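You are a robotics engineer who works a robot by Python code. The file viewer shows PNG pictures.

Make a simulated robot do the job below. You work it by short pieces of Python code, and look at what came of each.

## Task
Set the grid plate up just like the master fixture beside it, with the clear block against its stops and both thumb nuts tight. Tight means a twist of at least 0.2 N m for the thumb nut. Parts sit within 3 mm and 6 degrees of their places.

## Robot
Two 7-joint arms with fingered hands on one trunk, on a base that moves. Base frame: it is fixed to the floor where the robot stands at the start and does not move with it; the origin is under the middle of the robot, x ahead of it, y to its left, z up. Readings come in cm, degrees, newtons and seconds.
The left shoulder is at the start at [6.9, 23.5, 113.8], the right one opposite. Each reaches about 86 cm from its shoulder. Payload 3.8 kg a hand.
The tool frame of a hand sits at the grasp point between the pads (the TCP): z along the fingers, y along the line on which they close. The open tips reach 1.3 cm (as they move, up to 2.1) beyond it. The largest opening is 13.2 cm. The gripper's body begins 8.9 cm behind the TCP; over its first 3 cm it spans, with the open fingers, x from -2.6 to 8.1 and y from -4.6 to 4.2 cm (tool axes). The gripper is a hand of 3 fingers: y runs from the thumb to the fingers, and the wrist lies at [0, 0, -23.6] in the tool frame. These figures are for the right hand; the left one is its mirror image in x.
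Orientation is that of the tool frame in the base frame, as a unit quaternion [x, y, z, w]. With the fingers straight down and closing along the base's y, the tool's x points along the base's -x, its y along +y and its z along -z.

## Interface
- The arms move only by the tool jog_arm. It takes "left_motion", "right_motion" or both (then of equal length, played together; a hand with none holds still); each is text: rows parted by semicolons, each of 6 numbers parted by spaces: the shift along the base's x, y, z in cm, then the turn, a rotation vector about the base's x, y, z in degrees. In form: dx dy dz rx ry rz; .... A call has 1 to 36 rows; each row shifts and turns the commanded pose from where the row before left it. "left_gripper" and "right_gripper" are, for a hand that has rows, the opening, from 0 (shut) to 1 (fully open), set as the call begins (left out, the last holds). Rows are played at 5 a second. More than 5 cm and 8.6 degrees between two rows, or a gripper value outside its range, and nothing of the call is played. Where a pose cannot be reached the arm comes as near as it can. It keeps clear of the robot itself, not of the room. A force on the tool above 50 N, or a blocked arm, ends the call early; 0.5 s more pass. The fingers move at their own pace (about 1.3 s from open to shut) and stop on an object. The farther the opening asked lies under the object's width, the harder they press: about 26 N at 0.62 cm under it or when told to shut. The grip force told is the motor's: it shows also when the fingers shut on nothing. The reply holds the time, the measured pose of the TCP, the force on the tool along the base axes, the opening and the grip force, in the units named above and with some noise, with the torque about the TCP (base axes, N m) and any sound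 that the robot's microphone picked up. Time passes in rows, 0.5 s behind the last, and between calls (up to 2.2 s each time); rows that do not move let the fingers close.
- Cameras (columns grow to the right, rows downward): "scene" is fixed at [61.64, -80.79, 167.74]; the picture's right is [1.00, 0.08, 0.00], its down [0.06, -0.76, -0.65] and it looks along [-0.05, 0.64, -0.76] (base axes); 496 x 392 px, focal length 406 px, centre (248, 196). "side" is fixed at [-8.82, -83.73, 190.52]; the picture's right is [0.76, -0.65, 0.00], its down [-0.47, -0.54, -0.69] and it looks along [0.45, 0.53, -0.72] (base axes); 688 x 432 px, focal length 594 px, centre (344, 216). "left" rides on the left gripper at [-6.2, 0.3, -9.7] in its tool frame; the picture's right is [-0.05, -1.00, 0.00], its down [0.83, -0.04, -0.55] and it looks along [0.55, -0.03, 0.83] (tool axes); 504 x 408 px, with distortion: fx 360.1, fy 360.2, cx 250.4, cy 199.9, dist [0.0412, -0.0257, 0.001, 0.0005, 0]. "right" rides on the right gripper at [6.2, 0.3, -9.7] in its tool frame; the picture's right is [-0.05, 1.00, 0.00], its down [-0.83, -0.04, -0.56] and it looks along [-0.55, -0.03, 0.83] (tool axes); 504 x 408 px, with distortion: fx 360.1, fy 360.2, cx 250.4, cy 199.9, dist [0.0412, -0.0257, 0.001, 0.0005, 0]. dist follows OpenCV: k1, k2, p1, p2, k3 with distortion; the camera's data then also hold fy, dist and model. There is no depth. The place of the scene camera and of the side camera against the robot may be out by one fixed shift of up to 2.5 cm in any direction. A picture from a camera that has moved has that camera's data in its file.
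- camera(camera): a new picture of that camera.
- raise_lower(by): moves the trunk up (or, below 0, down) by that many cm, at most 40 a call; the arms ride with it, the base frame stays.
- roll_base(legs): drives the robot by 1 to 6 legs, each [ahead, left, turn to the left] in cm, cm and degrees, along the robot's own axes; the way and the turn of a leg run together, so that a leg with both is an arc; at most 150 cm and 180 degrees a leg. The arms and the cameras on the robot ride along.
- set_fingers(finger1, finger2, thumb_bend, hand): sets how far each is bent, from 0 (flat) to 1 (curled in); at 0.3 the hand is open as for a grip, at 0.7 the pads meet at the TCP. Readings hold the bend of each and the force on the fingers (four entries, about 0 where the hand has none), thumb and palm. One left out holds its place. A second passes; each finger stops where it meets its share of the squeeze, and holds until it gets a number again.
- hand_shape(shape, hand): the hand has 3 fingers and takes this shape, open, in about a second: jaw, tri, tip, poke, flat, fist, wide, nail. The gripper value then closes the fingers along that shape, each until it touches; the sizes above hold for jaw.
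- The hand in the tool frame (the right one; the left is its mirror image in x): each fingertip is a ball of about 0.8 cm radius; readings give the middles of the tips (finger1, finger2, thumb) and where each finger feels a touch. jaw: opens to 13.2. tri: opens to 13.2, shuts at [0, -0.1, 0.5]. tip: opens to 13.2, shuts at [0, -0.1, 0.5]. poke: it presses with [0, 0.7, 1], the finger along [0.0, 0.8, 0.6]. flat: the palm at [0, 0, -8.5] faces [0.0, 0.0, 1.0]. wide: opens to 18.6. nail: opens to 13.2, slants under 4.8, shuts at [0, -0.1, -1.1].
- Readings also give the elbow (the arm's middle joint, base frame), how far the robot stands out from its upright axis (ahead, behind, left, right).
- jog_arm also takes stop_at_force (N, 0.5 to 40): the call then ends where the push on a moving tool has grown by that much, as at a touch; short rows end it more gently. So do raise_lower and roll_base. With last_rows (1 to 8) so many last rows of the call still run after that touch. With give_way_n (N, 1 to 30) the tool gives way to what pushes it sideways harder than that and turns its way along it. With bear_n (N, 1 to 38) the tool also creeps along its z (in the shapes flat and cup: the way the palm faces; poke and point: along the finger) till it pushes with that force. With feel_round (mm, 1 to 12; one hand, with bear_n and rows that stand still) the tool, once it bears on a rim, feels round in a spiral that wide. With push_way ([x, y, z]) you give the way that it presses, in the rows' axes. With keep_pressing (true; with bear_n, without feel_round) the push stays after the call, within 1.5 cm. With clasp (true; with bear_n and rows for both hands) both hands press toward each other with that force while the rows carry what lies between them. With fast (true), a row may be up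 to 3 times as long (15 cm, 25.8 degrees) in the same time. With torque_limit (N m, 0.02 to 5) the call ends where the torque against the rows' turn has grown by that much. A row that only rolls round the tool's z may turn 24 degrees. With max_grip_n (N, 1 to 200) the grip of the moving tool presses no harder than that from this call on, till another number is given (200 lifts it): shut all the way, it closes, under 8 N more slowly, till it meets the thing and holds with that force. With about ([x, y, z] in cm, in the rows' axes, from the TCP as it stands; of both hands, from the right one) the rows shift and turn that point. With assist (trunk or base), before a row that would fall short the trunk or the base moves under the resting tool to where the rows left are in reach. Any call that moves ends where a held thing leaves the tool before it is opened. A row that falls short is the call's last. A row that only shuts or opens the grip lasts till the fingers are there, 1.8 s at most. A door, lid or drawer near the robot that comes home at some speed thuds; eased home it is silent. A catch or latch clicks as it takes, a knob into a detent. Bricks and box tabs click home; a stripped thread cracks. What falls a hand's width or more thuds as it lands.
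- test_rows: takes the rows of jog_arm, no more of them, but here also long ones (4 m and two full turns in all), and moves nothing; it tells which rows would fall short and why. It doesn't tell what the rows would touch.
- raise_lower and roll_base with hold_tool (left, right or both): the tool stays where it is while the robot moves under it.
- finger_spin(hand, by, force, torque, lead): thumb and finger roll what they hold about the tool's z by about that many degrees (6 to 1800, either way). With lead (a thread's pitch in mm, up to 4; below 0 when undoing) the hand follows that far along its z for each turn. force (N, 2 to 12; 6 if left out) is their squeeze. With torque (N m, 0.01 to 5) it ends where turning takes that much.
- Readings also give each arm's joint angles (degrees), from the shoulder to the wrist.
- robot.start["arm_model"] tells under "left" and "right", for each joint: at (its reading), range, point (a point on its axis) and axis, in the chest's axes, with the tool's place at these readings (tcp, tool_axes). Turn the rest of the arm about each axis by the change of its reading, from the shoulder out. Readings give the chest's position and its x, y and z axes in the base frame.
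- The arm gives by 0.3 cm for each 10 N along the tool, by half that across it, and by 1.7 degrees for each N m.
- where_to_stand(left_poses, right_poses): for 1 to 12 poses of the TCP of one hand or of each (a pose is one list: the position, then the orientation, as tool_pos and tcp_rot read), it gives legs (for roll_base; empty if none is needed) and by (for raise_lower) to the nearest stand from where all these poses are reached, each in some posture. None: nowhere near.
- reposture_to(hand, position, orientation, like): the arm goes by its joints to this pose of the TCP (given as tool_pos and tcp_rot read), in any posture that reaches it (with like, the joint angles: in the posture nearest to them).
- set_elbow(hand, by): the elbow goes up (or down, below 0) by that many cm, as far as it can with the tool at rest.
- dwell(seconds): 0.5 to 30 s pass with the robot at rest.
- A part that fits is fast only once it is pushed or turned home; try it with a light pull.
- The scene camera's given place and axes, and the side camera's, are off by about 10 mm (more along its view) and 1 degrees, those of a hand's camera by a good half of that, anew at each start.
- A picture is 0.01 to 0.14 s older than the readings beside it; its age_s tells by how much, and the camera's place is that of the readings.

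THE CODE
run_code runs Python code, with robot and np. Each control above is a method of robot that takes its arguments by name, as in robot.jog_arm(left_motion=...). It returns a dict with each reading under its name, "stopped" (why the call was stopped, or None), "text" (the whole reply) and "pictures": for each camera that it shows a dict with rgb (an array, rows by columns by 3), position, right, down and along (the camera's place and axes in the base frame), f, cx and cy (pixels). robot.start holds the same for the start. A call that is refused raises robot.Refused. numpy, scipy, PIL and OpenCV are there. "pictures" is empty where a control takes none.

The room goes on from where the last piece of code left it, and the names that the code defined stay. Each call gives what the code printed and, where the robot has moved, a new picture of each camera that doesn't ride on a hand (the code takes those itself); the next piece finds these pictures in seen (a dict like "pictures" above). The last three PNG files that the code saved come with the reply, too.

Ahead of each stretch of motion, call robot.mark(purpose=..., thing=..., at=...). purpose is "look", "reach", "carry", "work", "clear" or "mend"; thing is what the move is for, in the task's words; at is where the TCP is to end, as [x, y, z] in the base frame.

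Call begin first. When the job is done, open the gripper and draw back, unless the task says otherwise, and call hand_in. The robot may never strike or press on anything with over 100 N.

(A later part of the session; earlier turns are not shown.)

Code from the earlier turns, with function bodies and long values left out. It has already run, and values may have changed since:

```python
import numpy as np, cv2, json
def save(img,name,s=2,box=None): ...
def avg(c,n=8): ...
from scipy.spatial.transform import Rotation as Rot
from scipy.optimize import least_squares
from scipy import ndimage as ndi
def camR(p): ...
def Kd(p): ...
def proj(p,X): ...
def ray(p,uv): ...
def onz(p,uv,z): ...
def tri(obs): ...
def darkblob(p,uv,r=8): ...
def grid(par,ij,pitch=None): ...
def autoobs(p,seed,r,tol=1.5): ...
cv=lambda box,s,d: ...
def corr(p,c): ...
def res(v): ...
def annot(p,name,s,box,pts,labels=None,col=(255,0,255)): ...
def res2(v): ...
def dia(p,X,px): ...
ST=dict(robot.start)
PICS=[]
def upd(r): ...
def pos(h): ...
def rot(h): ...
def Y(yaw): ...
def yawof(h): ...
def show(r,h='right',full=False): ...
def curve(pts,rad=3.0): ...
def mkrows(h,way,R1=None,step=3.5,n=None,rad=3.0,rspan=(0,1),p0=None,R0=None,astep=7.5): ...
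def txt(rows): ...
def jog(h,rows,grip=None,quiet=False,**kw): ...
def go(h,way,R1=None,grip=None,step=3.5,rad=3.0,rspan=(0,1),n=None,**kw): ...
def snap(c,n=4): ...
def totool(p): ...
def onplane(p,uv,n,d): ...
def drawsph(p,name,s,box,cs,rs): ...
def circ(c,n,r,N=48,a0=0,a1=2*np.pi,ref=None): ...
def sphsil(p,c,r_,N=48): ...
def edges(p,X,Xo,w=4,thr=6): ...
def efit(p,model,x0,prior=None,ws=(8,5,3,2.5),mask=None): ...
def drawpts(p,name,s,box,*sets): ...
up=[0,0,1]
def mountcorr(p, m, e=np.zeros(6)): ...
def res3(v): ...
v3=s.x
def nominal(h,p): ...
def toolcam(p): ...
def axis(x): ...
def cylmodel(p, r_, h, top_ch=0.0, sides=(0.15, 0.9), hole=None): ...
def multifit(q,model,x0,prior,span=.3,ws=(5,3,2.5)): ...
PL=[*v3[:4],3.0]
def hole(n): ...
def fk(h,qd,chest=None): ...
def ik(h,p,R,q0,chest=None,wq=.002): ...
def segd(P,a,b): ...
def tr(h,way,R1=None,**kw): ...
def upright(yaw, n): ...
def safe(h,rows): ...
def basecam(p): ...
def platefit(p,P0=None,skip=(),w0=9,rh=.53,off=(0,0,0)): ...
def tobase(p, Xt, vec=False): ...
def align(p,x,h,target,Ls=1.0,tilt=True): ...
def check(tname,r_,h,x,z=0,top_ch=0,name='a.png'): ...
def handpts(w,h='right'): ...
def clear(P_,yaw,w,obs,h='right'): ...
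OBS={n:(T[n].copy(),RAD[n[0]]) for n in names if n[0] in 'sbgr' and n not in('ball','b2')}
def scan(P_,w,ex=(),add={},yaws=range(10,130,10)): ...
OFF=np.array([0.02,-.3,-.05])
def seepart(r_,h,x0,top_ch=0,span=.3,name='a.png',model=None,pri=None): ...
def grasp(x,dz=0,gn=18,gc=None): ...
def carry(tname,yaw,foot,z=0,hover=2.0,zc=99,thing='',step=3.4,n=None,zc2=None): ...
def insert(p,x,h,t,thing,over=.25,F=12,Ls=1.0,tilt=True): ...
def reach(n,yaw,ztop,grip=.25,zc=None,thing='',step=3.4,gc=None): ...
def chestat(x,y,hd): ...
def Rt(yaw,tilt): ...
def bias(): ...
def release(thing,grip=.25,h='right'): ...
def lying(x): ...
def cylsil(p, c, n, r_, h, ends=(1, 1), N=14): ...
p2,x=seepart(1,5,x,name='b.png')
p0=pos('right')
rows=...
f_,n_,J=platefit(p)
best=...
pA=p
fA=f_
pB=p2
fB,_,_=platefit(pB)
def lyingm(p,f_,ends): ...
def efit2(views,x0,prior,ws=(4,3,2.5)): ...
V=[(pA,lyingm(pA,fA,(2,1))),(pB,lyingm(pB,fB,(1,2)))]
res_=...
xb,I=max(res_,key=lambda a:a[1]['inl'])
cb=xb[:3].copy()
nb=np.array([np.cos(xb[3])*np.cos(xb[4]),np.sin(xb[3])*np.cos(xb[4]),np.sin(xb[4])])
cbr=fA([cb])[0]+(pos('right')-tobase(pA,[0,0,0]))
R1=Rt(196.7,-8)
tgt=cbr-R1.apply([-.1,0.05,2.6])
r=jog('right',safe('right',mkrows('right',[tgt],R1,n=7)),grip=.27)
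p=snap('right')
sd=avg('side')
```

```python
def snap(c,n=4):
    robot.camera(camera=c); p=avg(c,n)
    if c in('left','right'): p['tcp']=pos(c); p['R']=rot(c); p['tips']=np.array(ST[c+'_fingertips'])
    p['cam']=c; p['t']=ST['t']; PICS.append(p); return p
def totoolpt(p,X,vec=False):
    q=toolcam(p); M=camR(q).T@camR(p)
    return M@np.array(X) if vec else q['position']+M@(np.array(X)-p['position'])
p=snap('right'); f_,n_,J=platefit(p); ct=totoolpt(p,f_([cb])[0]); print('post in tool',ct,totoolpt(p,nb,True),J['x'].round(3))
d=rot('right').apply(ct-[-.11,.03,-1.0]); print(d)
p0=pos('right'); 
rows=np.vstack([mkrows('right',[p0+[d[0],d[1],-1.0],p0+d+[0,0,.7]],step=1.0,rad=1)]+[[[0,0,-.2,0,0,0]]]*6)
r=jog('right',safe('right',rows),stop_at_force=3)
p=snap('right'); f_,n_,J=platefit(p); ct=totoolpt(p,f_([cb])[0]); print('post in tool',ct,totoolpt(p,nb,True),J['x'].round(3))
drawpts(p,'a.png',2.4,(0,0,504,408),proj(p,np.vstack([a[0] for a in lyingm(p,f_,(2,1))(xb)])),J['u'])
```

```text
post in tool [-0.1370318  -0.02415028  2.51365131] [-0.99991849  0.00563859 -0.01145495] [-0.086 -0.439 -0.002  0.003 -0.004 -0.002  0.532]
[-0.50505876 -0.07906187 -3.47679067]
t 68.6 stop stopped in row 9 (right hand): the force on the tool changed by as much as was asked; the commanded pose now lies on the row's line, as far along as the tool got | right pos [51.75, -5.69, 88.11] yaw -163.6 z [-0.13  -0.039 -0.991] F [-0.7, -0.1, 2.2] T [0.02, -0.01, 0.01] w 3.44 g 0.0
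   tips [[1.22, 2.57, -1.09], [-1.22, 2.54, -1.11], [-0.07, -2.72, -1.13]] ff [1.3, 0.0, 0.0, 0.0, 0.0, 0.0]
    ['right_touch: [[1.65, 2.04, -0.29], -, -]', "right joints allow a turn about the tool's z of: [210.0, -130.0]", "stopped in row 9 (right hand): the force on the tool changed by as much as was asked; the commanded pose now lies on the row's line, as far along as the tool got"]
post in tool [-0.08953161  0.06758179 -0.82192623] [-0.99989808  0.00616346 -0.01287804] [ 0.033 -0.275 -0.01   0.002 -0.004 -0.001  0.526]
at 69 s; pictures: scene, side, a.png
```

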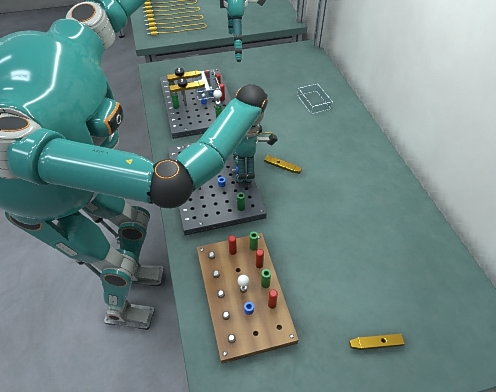

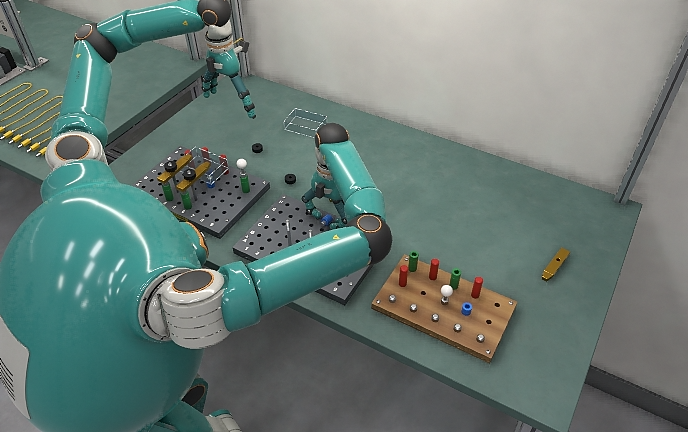

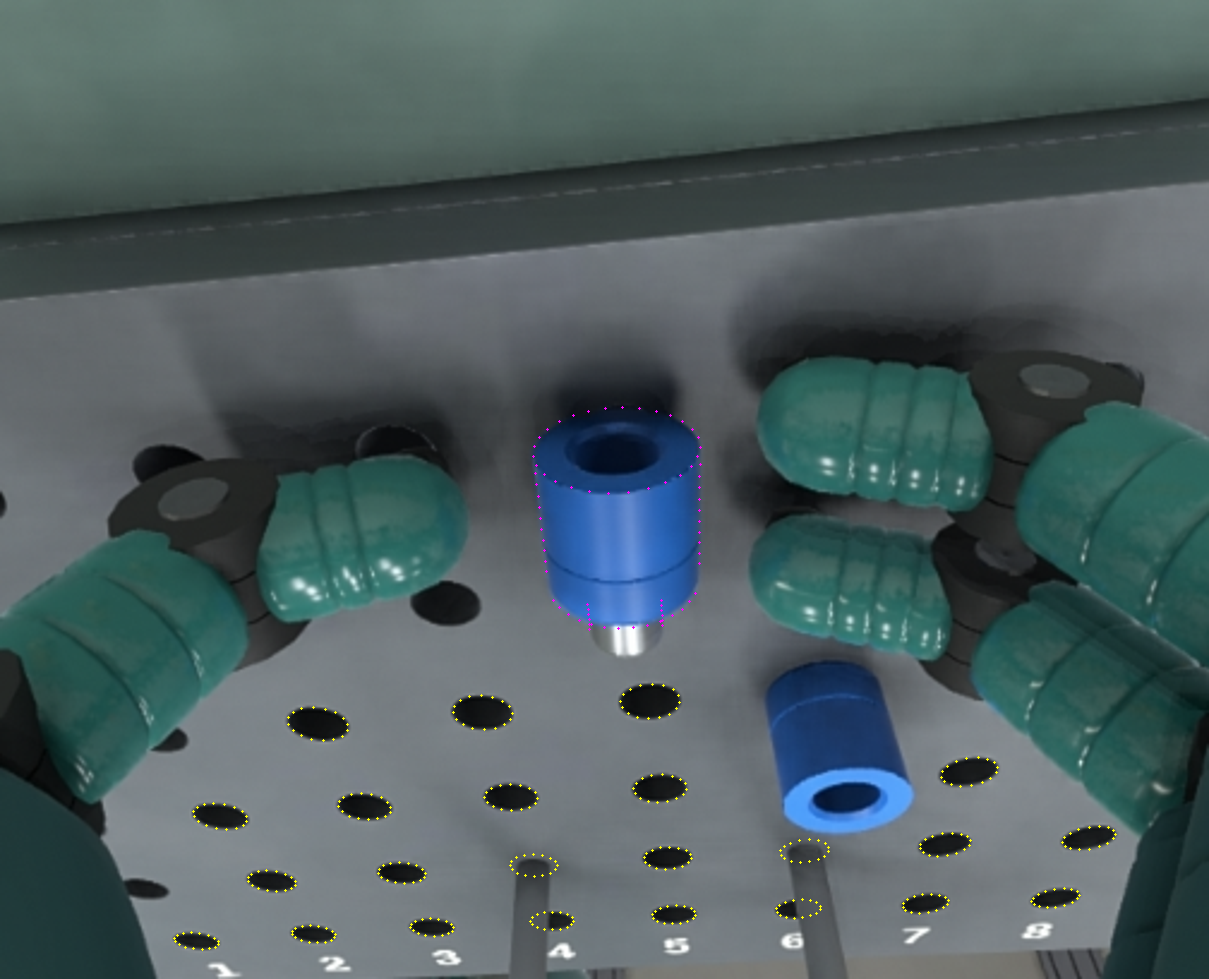

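```python
r=jog('right',np.zeros((1,6)),grip=0,max_grip_n=10)
p=snap('right'); q=toolcam(p)
def lyingt(q,ends=(2,1)):
    def m(x):
        n=np.array([-1,x[3],x[4]]); n/=np.linalg.norm(n); c=np.array(x[:3])
        return cylsil(q,c-n,n,1.0,2.0,ends=ends)+cylsil(q,c+n*1.55,n,.5,.45,ends=(0,0))
    return m
xl,I=multifit(q,lyingt(q),[-.09,.07,-.9,0,0],np.array([1,1,.3,.2,.2])); print(xl.round(3),I['inl'],I['n'],I['med'])
drawpts(q,'a.png',5,(150,120,370,300),I['u'])
```

```text
t 70.1 stop None | right pos [51.76, -5.7, 88.09] yaw -163.4 z [-0.132 -0.037 -0.991] F [-0.6, -0.1, 0.4] T [-0.02, -0.03, 0.04] w 1.31 g 10.2
   tips [[1.21, 1.19, -1.15], [-1.2, 1.17, -1.12], [-0.01, -1.7, -1.32]] ff [0.0, 3.7, 0.0, 0.0, 3.6, 0.1]
    ['left_mean force: [-0.04, -0.03, 0.17]', 'right_mean force: [0.02, -0.06, 0.83]', 'right_touch: [-, [-1.03, 0.75, -0.96], [-0.27, -1.09, -1.33]]', "right joints allow a turn about the tool's z of: [210.0, -130.0]"]
[-0.446 -0.272 -0.719  0.014  0.096] 25 42 0.35
at 70 s; pictures: scene, side, a.png
```

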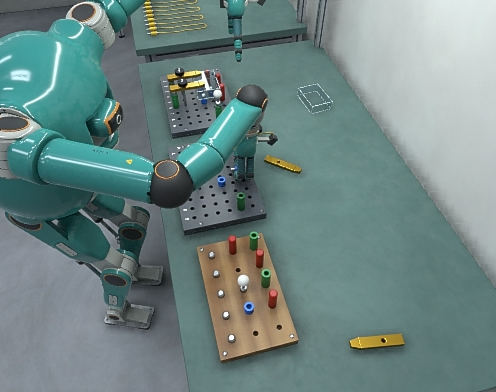

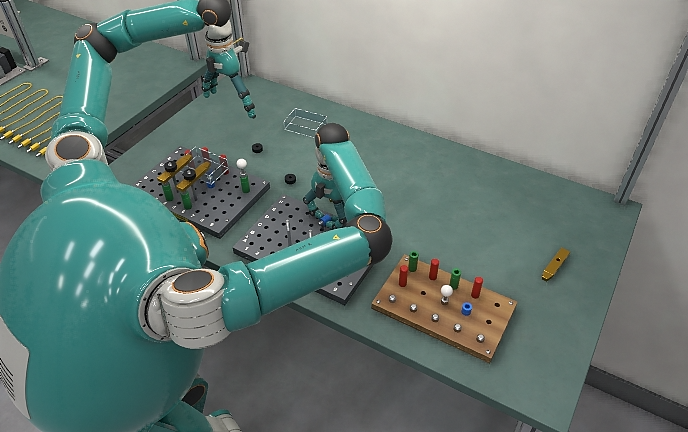

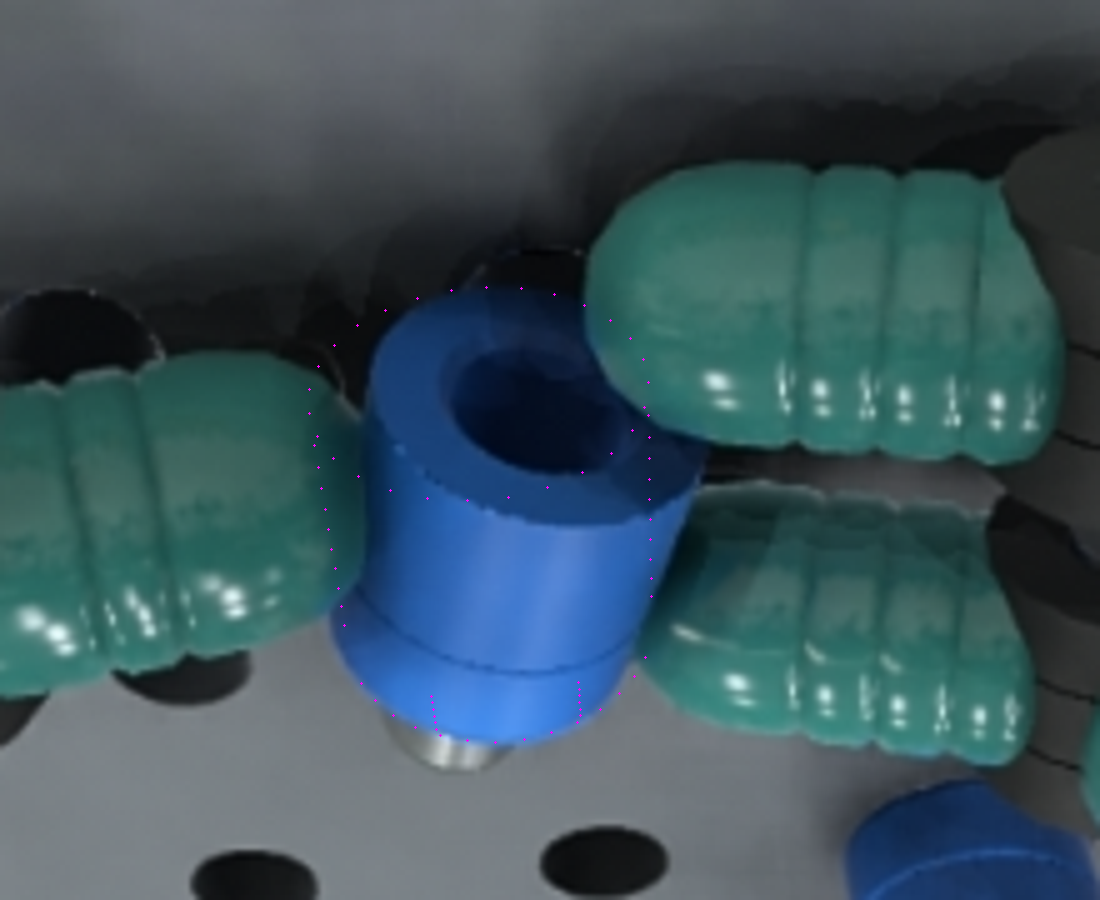

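```python
def teal(p):
    a=p['rgb'].astype(float); m=(a[...,1]>a[...,0]*1.25)&(a[...,1]>a[...,2]*1.0)&(a[...,1]<a[...,2]*1.4)&(a[...,1]>25)
    return ndi.binary_dilation(ndi.binary_opening(m,iterations=1),iterations=2)
def lyingt(q,ends=(2,1),sp=True):
    def m(x):
        n=np.array([-1,x[3],x[4]]); n/=np.linalg.norm(n); c=np.array(x[:3])
        return cylsil(q,c-n,n,1.0,2.0,ends=ends)+[circ(c-n,n,.6,16)]+[cylsil(q,c+n*.4,n,1.0,.1,ends=(1,0))[0]]
    return m
def fitl(q,x0s,pri=np.array([1,1,.3,.2,.2])):
    out=[]
    for x0 in x0s:
        try: out.append(efit(q,lyingt(q),x0,prior=pri,ws=(6,4,3,2.5),mask=teal(q)))
        except Exception as ex: pass
    return max(out,key=lambda a:a[1]['inl'])
xl,I=fitl(q,[[a,b,-.95,c,d] for a in(-.7,-.5) for b in(-.25,-.1) for c in(-.25,-.4) for d in (0,.15)]); print(xl.round(3),I['inl'],I['n'],I['med'])
drawpts(q,'a.png',5,(150,120,370,300),I['u'],I['e'])
```

```text
[-0.425 -0.14  -0.786 -0.244  0.17 ] 55 74 0.29
at 70 s; pictures: a.png
```

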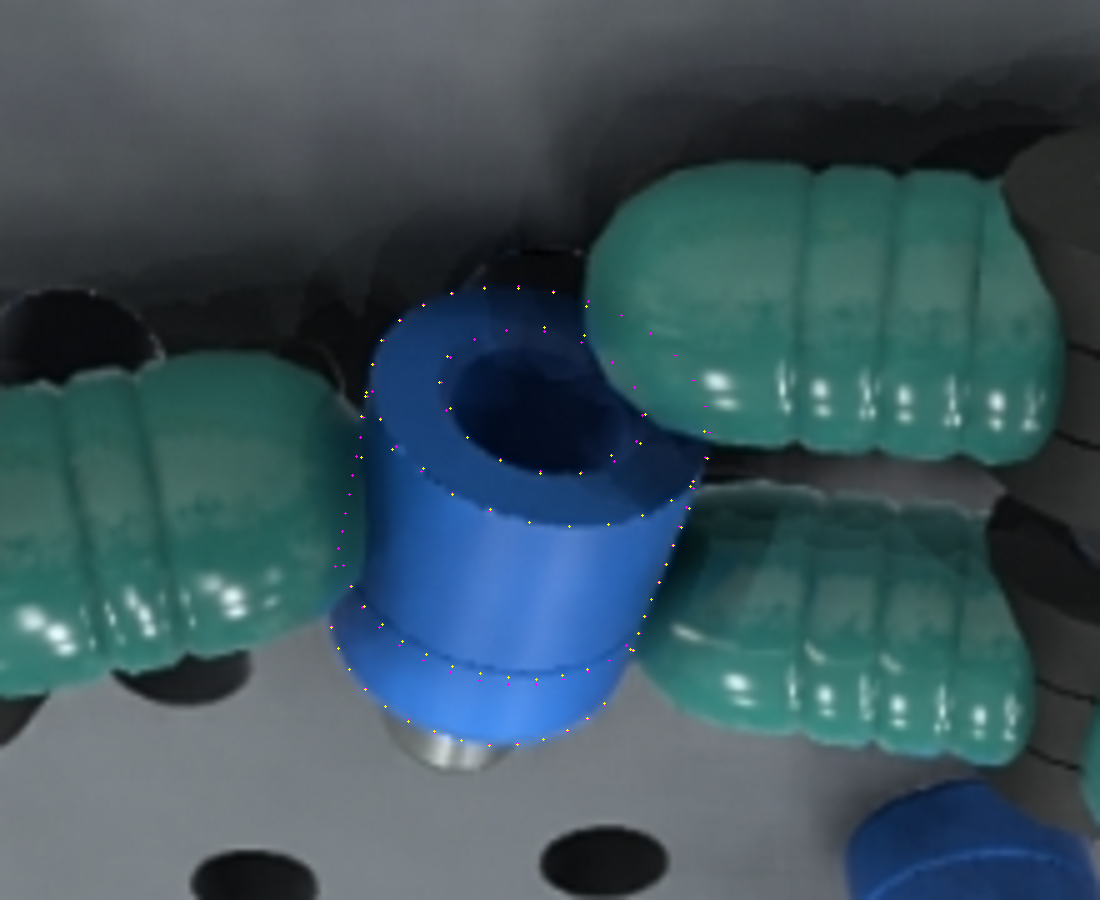

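```python
robot.mark(purpose='mend',thing='blue post',at=[51.76,-5.7,90.5])
r=jog('right',[[0,0,.3,0,0,0],[0,0,.6,0,0,0],[0,0,.8,0,0,0],[0,0,.7,0,0,0]])
p=snap('right'); q=toolcam(p)
xl,I=fitl(q,[xl+[a,b,0,0,d] for a in(-.1,0,.1) for b in(-.1,0,.1) for d in (-.1,0,.1)]); print(xl.round(3),I['inl'],I['n'],I['med'])
drawpts(q,'a.png',5,(150,120,370,300),I['u'],I['e'])
```

```text
t 71.4 stop None | right pos [51.65, -5.48, 90.4] yaw -163.4 z [-0.132 -0.037 -0.991] F [0.6, 0.6, -0.3] T [0.01, -0.01, -0.01] w 0.92 g 10.1
   tips [[1.2, 0.64, -1.34], [-1.27, 1.39, -1.0], [0.01, -1.6, -1.25]] ff [0.0, 7.4, 0.1, 0.0, 7.4, 0.0]
    ['right_touch: [-, [-1.02, 0.88, -1.04], [-0.3, -1.09, -1.19]]', "right joints allow a turn about the tool's z of: [210.0, -130.0]"]
[-0.438 -0.042 -0.722 -0.283  0.178] 51 60 0.24
at 71 s; pictures: scene, side, a.png
```

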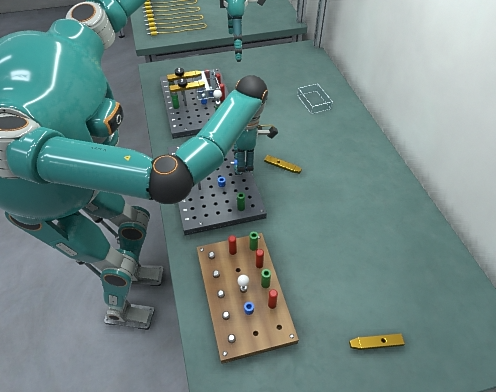

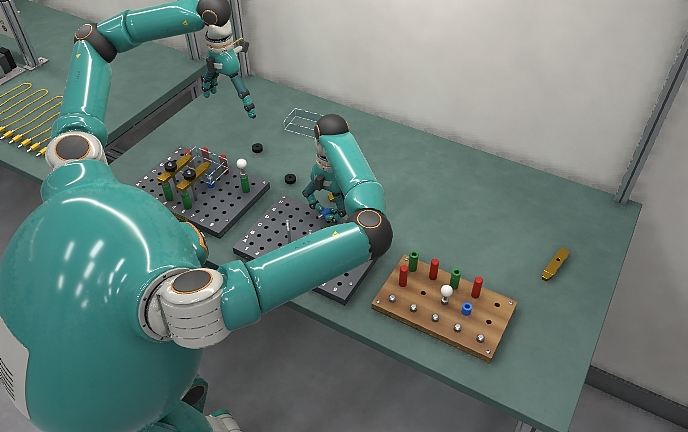

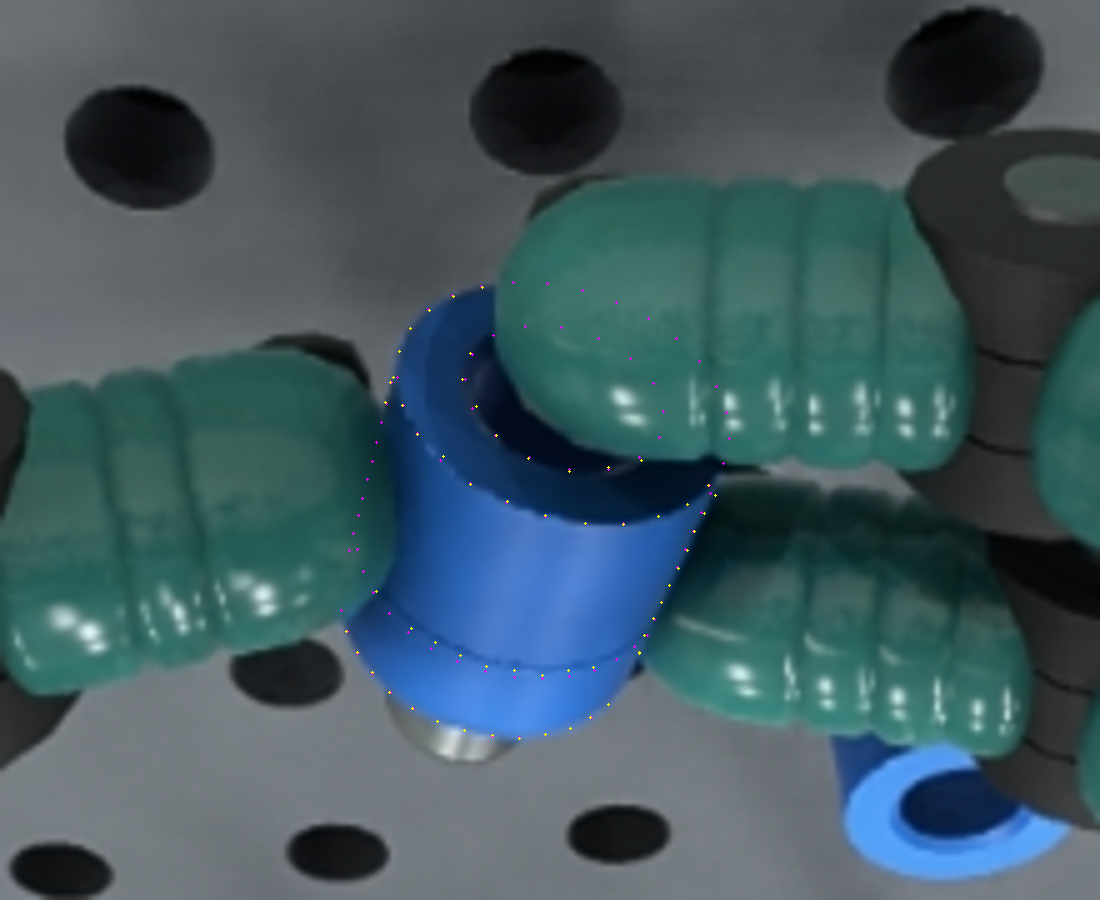

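```python
nl=np.array([-1,xl[3],xl[4]]); nl/=np.linalg.norm(nl)
def standup(n,psi):
    zt=np.array([0,0,1.]); e=zt-n*(n@zt); e/=np.linalg.norm(e)
    A=np.c_[n,e,np.cross(n,e)]; d=np.array([0,0,-1.]); e2=np.array([np.cos(np.radians(psi)),np.sin(np.radians(psi)),0]); B=np.c_[d,e2,np.cross(d,e2)]
    return Rot.from_matrix(B@A.T)
def body(w):
    H=handpts(w); return np.vstack([H,[[0,0,-z,4.7] for z in np.arange(12,30,2.)]])
def pathclear(h,rows,w,obs,p0=None,R0=None):
    P_=pos(h) if p0 is None else np.array(p0,float); R_=rot(h) if R0 is None else R0; H=body(w); out=[]
    for rw in rows:
        P_=P_+rw[:3]; R_=Rot.from_rotvec(rw[3:],degrees=True)*R_; X=R_.apply(H[:,:3])+P_; best=((X[:,2]-H[:,3]).min()-88,'top')
        for n,(c,r_) in obs.items():
            dr=np.linalg.norm(X[:,:2]-c[:2],axis=1)-r_; dz=X[:,2]-c[2]; d=(np.where(dz>0,np.hypot(np.maximum(dr,0),dz),dr)-H[:,3]).min()
            if d<best[0]: best=(d,n)
        out.append('%.1f%s'%best)
    return ' '.join(out)
R1=standup(nl,22); tgt=hole('E9')+OFF+[0,0,5.05+3.1]-R1.apply(xl[:3]); print(tgt,R1.as_matrix().round(2))
p0=pos('right')
rows=mkrows('right',[[p0[0]+.5,p0[1],99.5],[tgt[0],tgt[1],100],tgt],R1,step=2.0,rad=4,rspan=(.2,1),astep=7)
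print(len(rows),pathclear('right',rows,3,OBS)); print(robot.test_rows(right_motion=txt(rows))['text'])
q_=np.array(ST['right_joint angles']); P_=p0.copy(); R_=rot('right')
for rw in rows:
    P_=P_+rw[:3]; R_=Rot.from_rotvec(rw[3:],degrees=True)*R_; q_,e=ik('right',P_,R_,q_,wq=.01); print(q_.round(0),fk('right',q_)[2][[3,5]].round(0).tolist())
```

```text
[ 53.94300461 -17.51302761  96.33363536] [[ 0.05  0.4   0.91]
 [ 0.31 -0.87  0.37]
 [ 0.95  0.27 -0.17]]
19 1.4top 2.2top 3.5D6 4.5D6 5.5D6 6.6D6 7.6D6 8.0E9 7.5E9 6.7E9 6.0E9 5.5E9 5.3E9 5.2E9 5.0E9 4.5E9 3.4E9 2.5E9 2.1E9
every row is in reach
right fingertips at the last pose, as now bent (base frame): [[53.1, -18.3, 98.0], [53.6, -19.5, 95.9], [52.1, -16.6, 96.3]]
[103.  36. -68.  83. -87.  98. -38.] [[41.0, -31.0, 112.0], [55.0, -5.0, 114.0]]
[104.  36. -68.  83. -86.  99. -38.] [[41.0, -31.0, 113.0], [55.0, -5.0, 115.0]]
[105.  36. -67.  82. -85. 100. -38.] [[41.0, -31.0, 114.0], [55.0, -5.0, 116.0]]
[106.  37. -67.  82. -84. 101. -38.] [[41.0, -31.0, 114.0], [55.0, -5.0, 118.0]]
[107.  38. -66.  86. -86. 100. -36.] [[41.0, -32.0, 115.0], [53.0, -5.0, 119.0]]
[107.  41. -65.  93. -89.  98. -34.] [[41.0, -33.0, 116.0], [51.0, -6.0, 120.0]]
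[107.  45. -64. 100. -93.  96. -32.] [[40.0, -35.0, 116.0], [48.0, -7.0, 121.0]]
[106.  49. -63. 107. -97.  93. -30.] [[39.0, -37.0, 117.0], [46.0, -8.0, 122.0]]
[ 105.   53.  -63.  114. -102.   91.  -29.] [[38.0, -39.0, 117.0], [44.0, -10.0, 121.0]]
[ 103.   57.  -62.  120. -108.   88.  -28.] [[37.0, -42.0, 116.0], [42.0, -12.0, 120.0]]
[ 100.   61.  -62.  126. -115.   85.  -27.] [[36.0, -44.0, 116.0], [40.0, -14.0, 119.0]]
[  97.   65.  -62.  132. -123.   81.  -26.] [[35.0, -46.0, 115.0], [38.0, -16.0, 117.0]]
[  93.   69.  -62.  136. -132.   77.  -25.] [[33.0, -48.0, 115.0], [37.0, -18.0, 116.0]]
[  88.   73.  -62.  140. -142.   73.  -24.] [[31.0, -50.0, 114.0], [35.0, -21.0, 114.0]]
[  82.   77.  -62.  143. -154.   68.  -22.] [[29.0, -52.0, 113.0], [34.0, -23.0, 111.0]]
[  62.   74.  -46.  143. -164.   65.  -30.] [[26.0, -53.0, 106.0], [33.0, -24.0, 108.0]]
[  31.   37.  -11.  141. -164.   65.  -76.] [[17.0, -44.0, 86.0], [33.0, -26.0, 104.0]]
[  24.   25.   -6.  139. -164.   58.  -92.] [[13.0, -39.0, 83.0], [32.0, -26.0, 102.0]]
[  22.   24.   -6.  138. -164.   53.  -94.] [[12.0, -38.0, 82.0], [32.0, -26.0, 100.0]]
at 71 s; pictures: scene, side
```

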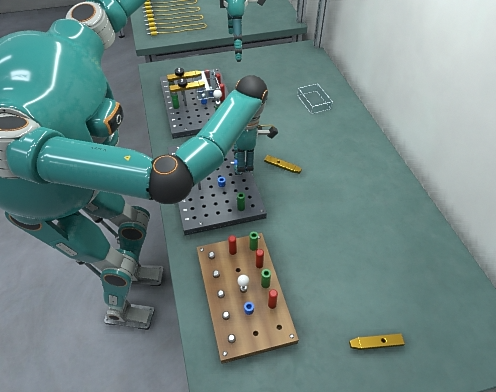

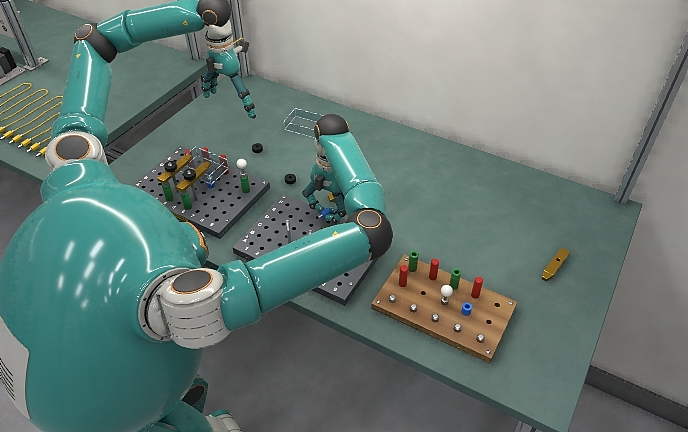

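```python
def simrows(h,rows,every=3):
    q_=np.array(ST[h+'_joint angles']); P_=pos(h); R_=rot(h)
    for i,rw in enumerate(rows):
        P_=P_+rw[:3]; R_=Rot.from_rotvec(rw[3:],degrees=True)*R_; q_,e=ik(h,P_,R_,q_,wq=.01)
        if i%every==0 or i>=len(rows)-2: print('  ',q_.round(0),fk(h,q_)[2][[3,5]].round(0).tolist(),round(e,2))
for psi in (45,55,65):
    R1=standup(nl,psi); tgt=hole('E9')+OFF+[0,0,5.05+3.1]-R1.apply(xl[:3])
    rows=mkrows('right',[[p0[0]+.5,p0[1],99.5],[tgt[0],tgt[1],100],tgt],R1,step=2.0,rad=4,rspan=(.2,1),astep=7)
    rows=np.vstack([rows,[[0,0,-2.2,0,0,0]]])
    print(psi,len(rows),pathclear('right',rows,3.5,{k:v for k,v in OBS.items() if k!='E9'})); print(robot.test_rows(right_motion=txt(rows))['text'].split('\n')[0]); simrows('right',rows)
```

```text
45 21 1.3top 2.1top 3.4top 4.2D6 5.2D6 6.2D6 7.2D6 8.0D6 8.7D6 9.1D6 8.5B6 7.5B6 6.6B6 6.0B6 5.6B6 5.5B6 5.5B6 5.7B6 5.1r1 4.6r1 3.5top
every row is in reach
   [103.  36. -68.  83. -87.  98. -38.] [[41.0, -31.0, 112.0], [55.0, -5.0, 114.0]] 0.0
   [106.  36. -67.  82. -84. 101. -38.] [[41.0, -31.0, 114.0], [55.0, -5.0, 117.0]] 0.0
   [106.  45. -63.  98. -91.  95. -37.] [[40.0, -35.0, 116.0], [50.0, -7.0, 121.0]] 0.0
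   [ 100.   58.  -58.  117. -102.   83.  -39.] [[37.0, -43.0, 115.0], [44.0, -14.0, 121.0]] 0.0
   [  87.   73.  -54.  131. -117.   64.  -45.] [[31.0, -50.0, 114.0], [40.0, -22.0, 117.0]] 0.01
   [  67.   86.  -49.  136. -139.   35.  -46.] [[23.0, -55.0, 113.0], [37.0, -29.0, 110.0]] 0.01
   [  37.   78.  -31.  129. -164.   14.  -49.] [[18.0, -56.0, 105.0], [37.0, -33.0, 102.0]] 0.01
   [  35.   75.  -29.  128. -164.   11.  -52.] [[18.0, -56.0, 103.0], [37.0, -34.0, 100.0]] 0.0
   [  33.   72.  -30.  126. -164.   10.  -56.] [[17.0, -56.0, 101.0], [37.0, -34.0, 98.0]] 0.0
55 22 1.3top 2.1top 3.2top 4.1D6 5.0D6 5.9D6 6.8D6 7.7D6 8.4D6 8.9D6 8.9B6 7.8B6 6.9B6 6.2B6 5.8B6 5.7B6 5.7B6 6.0B6 5.0r1 3.7r1 3.0r1 1.8r1
every row is in reach
   [103.  36. -68.  83. -87.  98. -38.] [[41.0, -31.0, 112.0], [55.0, -5.0, 114.0]] 0.0
   [105.  36. -67.  82. -84. 101. -38.] [[41.0, -31.0, 114.0], [55.0, -5.0, 117.0]] 0.0
   [105.  44. -63.  96. -89.  95. -38.] [[40.0, -35.0, 115.0], [50.0, -7.0, 121.0]] 0.0
   [100.  57. -57. 114. -98.  84. -43.] [[37.0, -42.0, 115.0], [45.0, -14.0, 121.0]] 0.0
   [  87.   71.  -52.  127. -108.   64.  -52.] [[31.0, -50.0, 113.0], [41.0, -22.0, 118.0]] 0.0
   [  71.   85.  -49.  131. -117.   34.  -64.] [[24.0, -55.0, 113.0], [40.0, -29.0, 112.0]] 0.01
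   [  55.   88.  -50.  125. -128.    1.  -75.] [[20.0, -57.0, 111.0], [40.0, -35.0, 104.0]] 0.01
   [  52.   86.  -52.  121. -132.   -8.  -79.] [[20.0, -56.0, 110.0], [40.0, -36.0, 100.0]] 0.0
   [  50.   83.  -52.  120. -133.   -9.  -81.] [[20.0, -56.0, 108.0], [40.0, -36.0, 98.0]] 0.0
65 22 1.3top 2.1top 3.2top 4.1D6 5.0D6 5.9D6 6.8D6 7.7D6 8.4D6 8.9D6 8.7B6 7.7B6 6.8B6 6.2B6 5.9B6 6.0B6 6.2B6 6.2r1 3.9r1 2.5r1 1.7r1 0.2r1
every row is in reach
   [103.  36. -68.  83. -87.  98. -38.] [[41.0, -31.0, 112.0], [55.0, -5.0, 114.0]] 0.0
   [105.  36. -67.  82. -84. 101. -38.] [[41.0, -31.0, 114.0], [55.0, -5.0, 117.0]] 0.0
   [105.  44. -62.  96. -89.  95. -40.] [[40.0, -35.0, 115.0], [51.0, -8.0, 121.0]] 0.0
   [ 98.  57. -56. 113. -96.  82. -48.] [[37.0, -43.0, 115.0], [46.0, -15.0, 121.0]] 0.0
   [  84.   72.  -49.  124. -102.   61.  -62.] [[31.0, -50.0, 113.0], [43.0, -23.0, 118.0]] 0.01
   [ 67.  84. -44. 126. -96.  31. -88.] [[24.0, -55.0, 112.0], [42.0, -31.0, 112.0]] 0.01
   [  37.   71.  -19.  117.  -64.   29. -148.] [[19.0, -55.0, 102.0], [43.0, -37.0, 104.0]] 0.02
   [  33.   62.  -14.  112.  -59.   35. -163.] [[18.0, -53.0, 97.0], [44.0, -38.0, 100.0]] 0.0
   [  32.   59.  -14.  110.  -59.   36. -167.] [[18.0, -53.0, 95.0], [44.0, -38.0, 98.0]] 0.0
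at 71 s; pictures: scene, side
```

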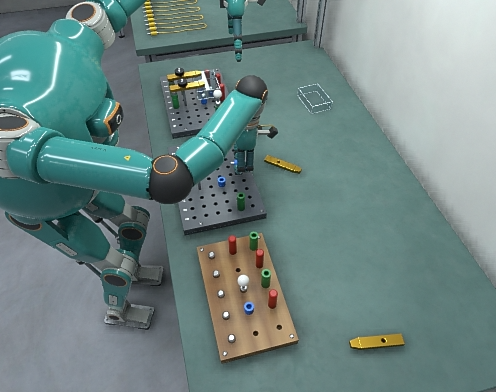

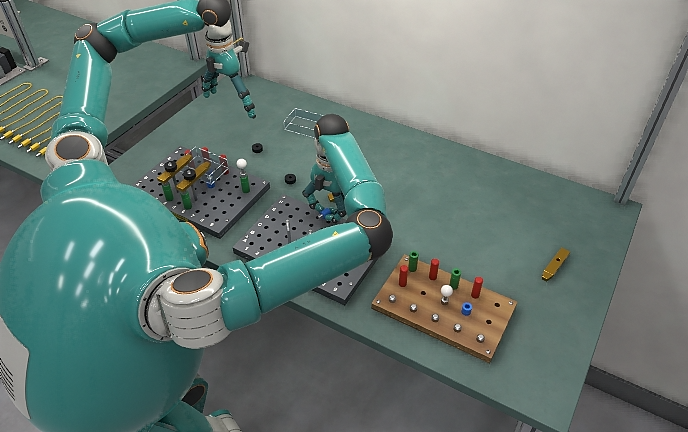

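```python
sc=corr(avg('scene'),v3[7:13]); sd=corr(avg('side'),v3[13:19])
pts=np.array([[x_,y_,z_] for x_ in(-4,-6,-8) for y_ in (0,) for z_ in(-12,-15,-18)]); lb=['%d,%d'%(a[0],a[2]) for a in pts]
Xb=rot('right').apply(pts)+pos('right')-OFF
annot(sc,'a.png',10,(210,90,290,180),Xb,lb); annot(sd,'b.png',10,(285,130,365,230),Xb,lb)
```

```text
at 71 s; pictures: a.png, b.png
```

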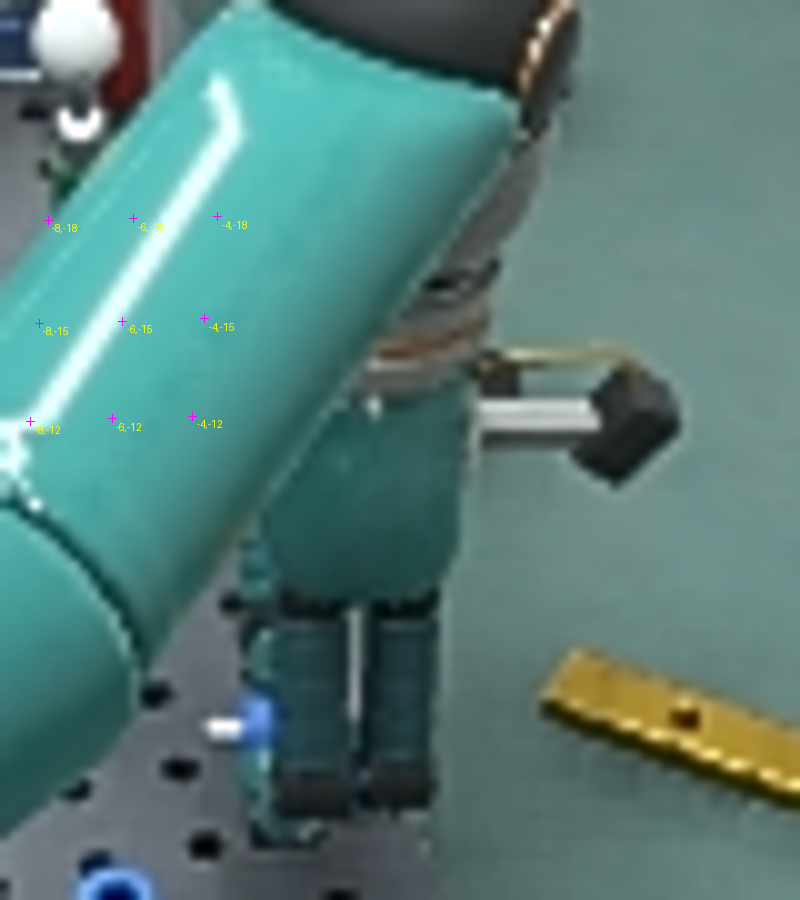

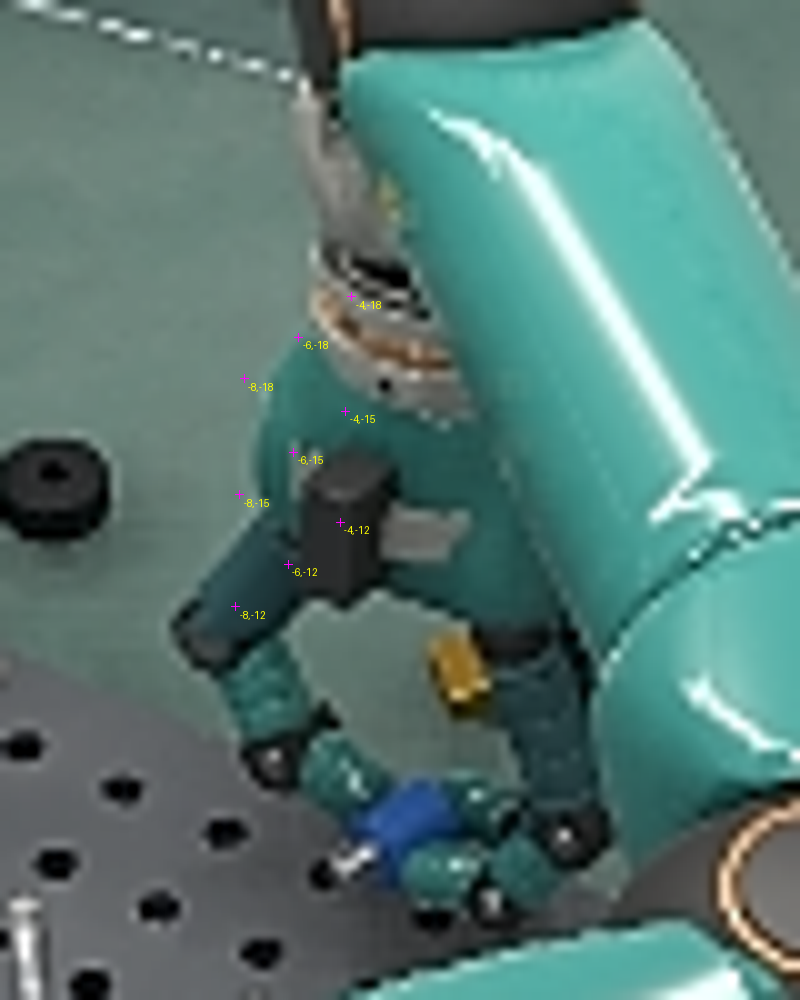

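```python
R1=standup(nl,52); tgt=hole('E9')+OFF+[0,0,5.05+3.2]-R1.apply(xl[:3]); p0=pos('right')
rows=mkrows('right',[[p0[0]+.5,p0[1],99.5],[tgt[0],tgt[1],100],tgt],R1,step=2.0,rad=4,rspan=(.15,.95),astep=7)
robot.mark(purpose='mend',thing='blue post',at=(tgt-[0,0,2.2]).round(2).tolist())
r=jog('right',safe('right',rows)); print(r['right_joint angles'],r['right_elbow'])
p=snap('right'); q=toolcam(p)
xl,I=fitl(q,[xl+[a,b,0,0,d] for a in(-.1,0,.1) for b in(-.1,0,.1) for d in (-.1,0,.1)]); print(xl.round(3),I['inl'],I['n'],I['med'])
drawpts(q,'a.png',2.4,(0,0,504,408),I['u'],proj(p,circ(hole('E9')+[0,-.25,5.05],up,1)[0]))
sc=corr(avg('scene'),v3[7:13]); sd=corr(avg('side'),v3[13:19])
save(sc,'b.png',10,(200,160,280,230)); save(sd,'c.png',10,(325,195,405,265))
```

```text
t 75.9 stop None | right pos [53.63, -17.26, 96.49] yaw -125.4 z [ 0.61   0.773 -0.173] F [-0.8, 0.2, -0.7] T [-0.01, 0.03, -0.01] w 0.73 g 9.5
   tips [[1.21, 0.61, -1.28], [-1.15, 1.21, -0.92], [0.01, -1.52, -1.02]] ff [0.0, 8.3, 0.0, 0.1, 8.8, 0.0]
    ['right_touch: [-, [-1.0, 0.74, -1.0], [-0.35, -1.09, -1.11]]', "right joints allow a turn about the tool's z of: [360.0, -120.0]"]
[42.3, 81.6, -38.4, 123.7, -148.2, -0.2, -64.5] [18.76, -56.68, 106.8]
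[-0.48  -0.133 -0.548 -0.284  0.146] 56 65 0.39
at 76 s; pictures: scene, side, a.png, b.png, c.png
```

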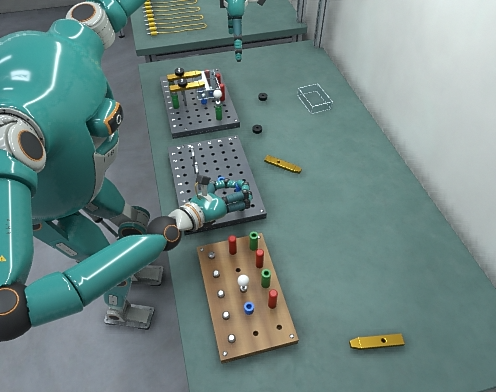

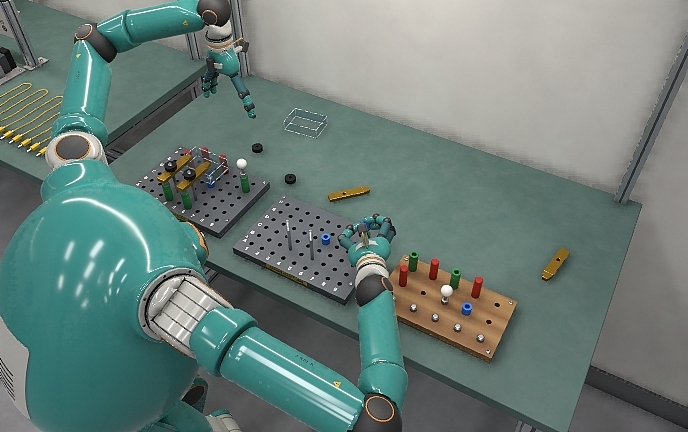

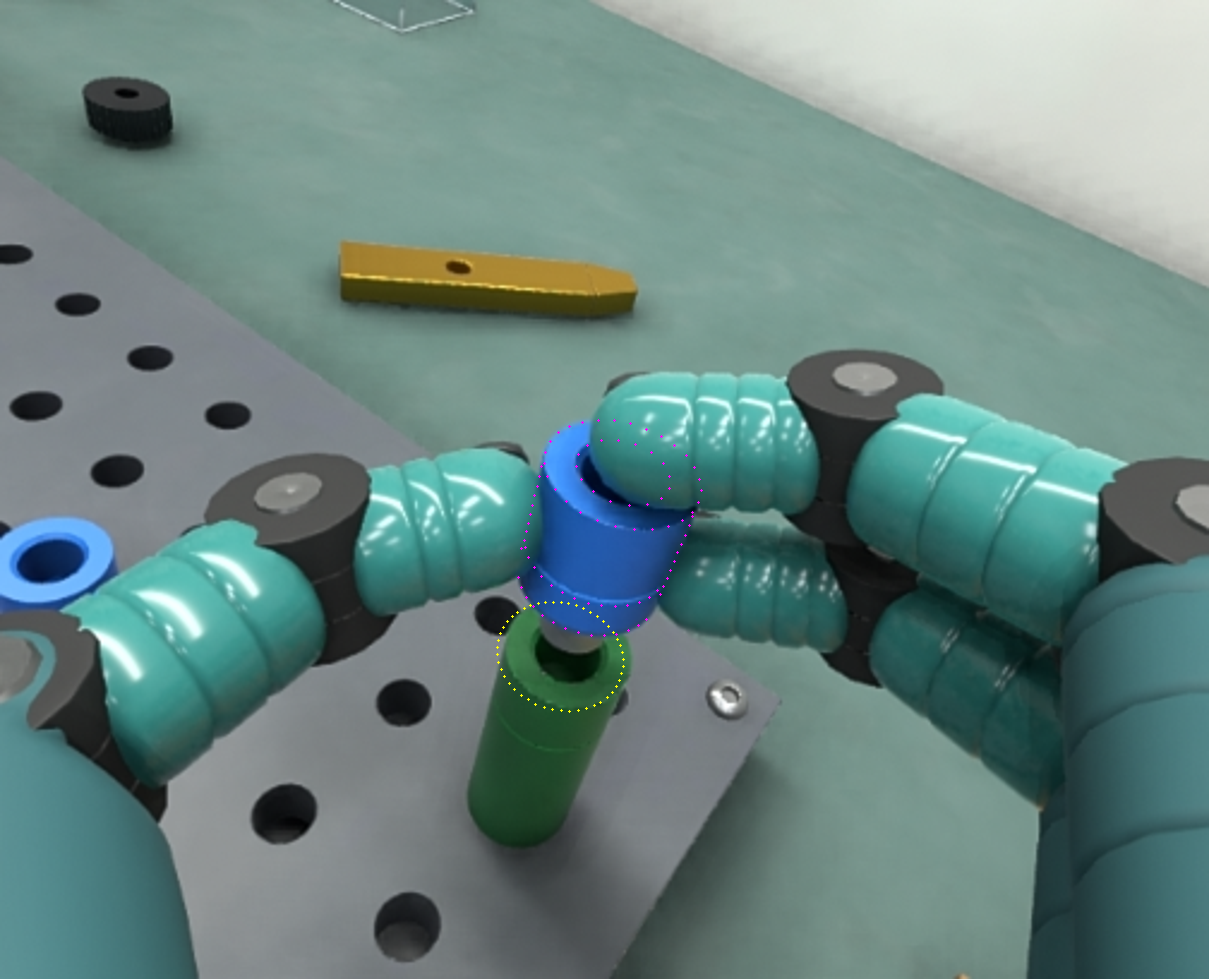

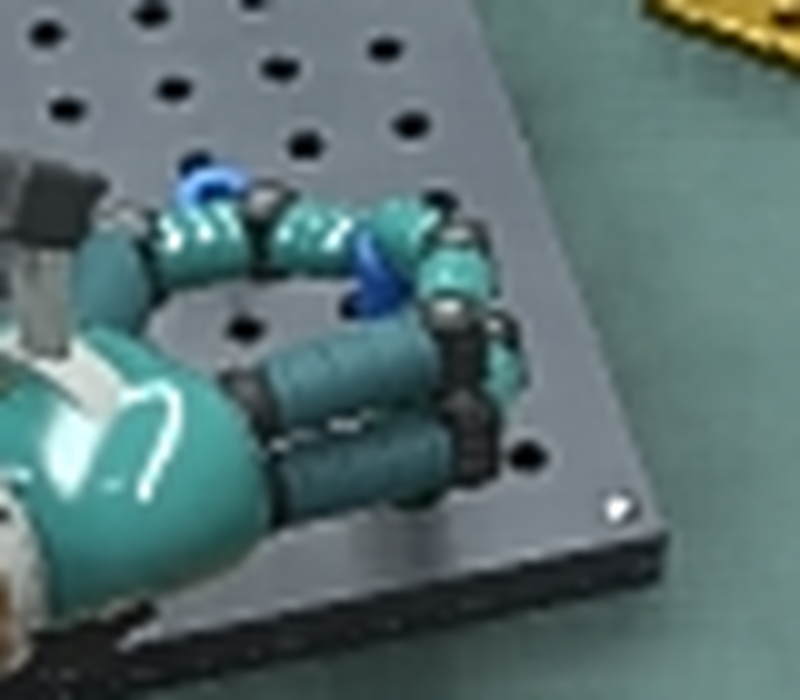

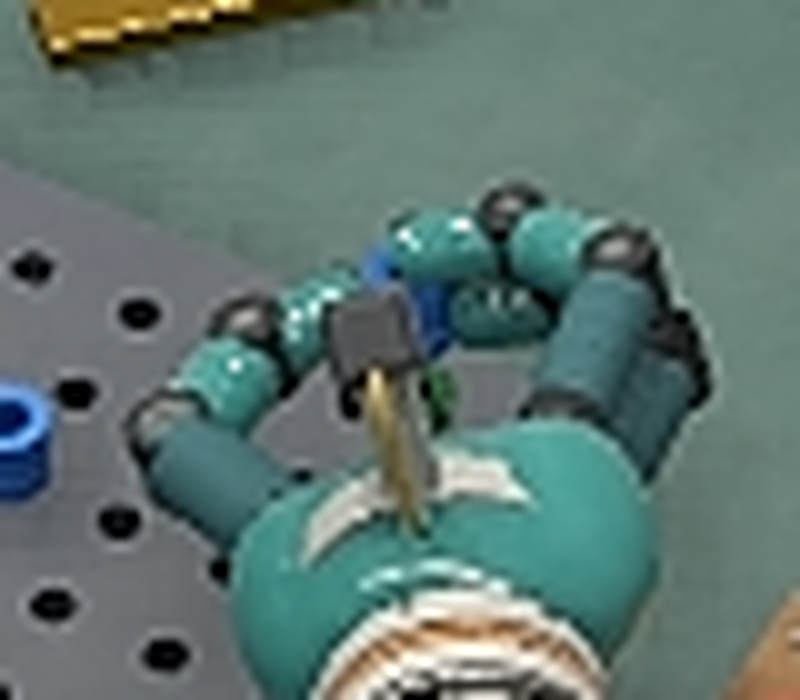

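```python
def blue2(q):
    def m(x):
        n=np.array([-1,x[3],x[4]]); n/=np.linalg.norm(n); c=np.array(x[:3])
        return cylsil(q,c-n,n,1.0,2.0,ends=(2,1),N=24)+[circ(c-n,n,.6,24)]+[cylsil(q,c+n*x[5],n,.5,.1,ends=(1,0))[0]]
    return m
def relfit(p,xl):
    q=toolcam(p); m=teal(q)
    out=[efit(q,blue2(q),np.r_[xl[:5]+[a,0,b,0,0],2.05],prior=np.array([1,1,.3,.1,.1,.1]),ws=(4,3,2),mask=m) for a in (-.1,0,.1) for b in(-.1,0,.1)]
    xl,I=max(out,key=lambda a:a[1]['inl']); print('blue',xl.round(3),I['inl'],I['n'],I['med'])
    f_,n_,J=platefit(p); g0=f_([hole('E9')+[0,0,5.05]])[0]
    mg=lambda x:cylsil(p,np.array(x[:3]),-n_,1.0,5.0,ends=(2,1),N=20)+[circ(x[:3],n_,.6,20)]
    out=[efit(p,mg,g0+[a,b,0],prior=np.array([.2,.2,.1]),ws=(4,3,2)) for a in(-.1,0,.1) for b in(-.1,0,.1)]
    g,K=max(out,key=lambda a:a[1]['inl']); print('plate',J['x'].round(3),J['nh'],'green',g.round(3),(g-g0).round(3),K['inl'],K['n'],K['med'])
    n=np.array([-1,xl[3],xl[4]]); n/=np.linalg.norm(n); foot=tobase(p,xl[:3]+n); nbse=tobase(p,n,True)
    print('foot-g',(foot-g).round(3),'tip-g',(foot+nbse*1.2-g).round(3),'axis',(nbse+n_).round(3))
    drawpts(q,'a.png',5,(170,150,330,370),I['u'],K['u'])
    return xl,foot,nbse,g
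xl,foot,nbse,g=relfit(p,xl)
```

```text
blue [-0.468 -0.131 -0.567 -0.283  0.145  2.079] 86 90 0.16
plate [ 0.087 -0.296  0.234  0.    -0.001 -0.002  0.536] 6 green [ 53.345 -17.863  93.045] [ 0.056  0.018 -0.168] 104 114 0.14
foot-g [-0.213 -0.094  2.035] tip-g [-0.242 -0.13   0.836] axis [-0.025 -0.03   0.001]
at 76 s; pictures: a.png
```

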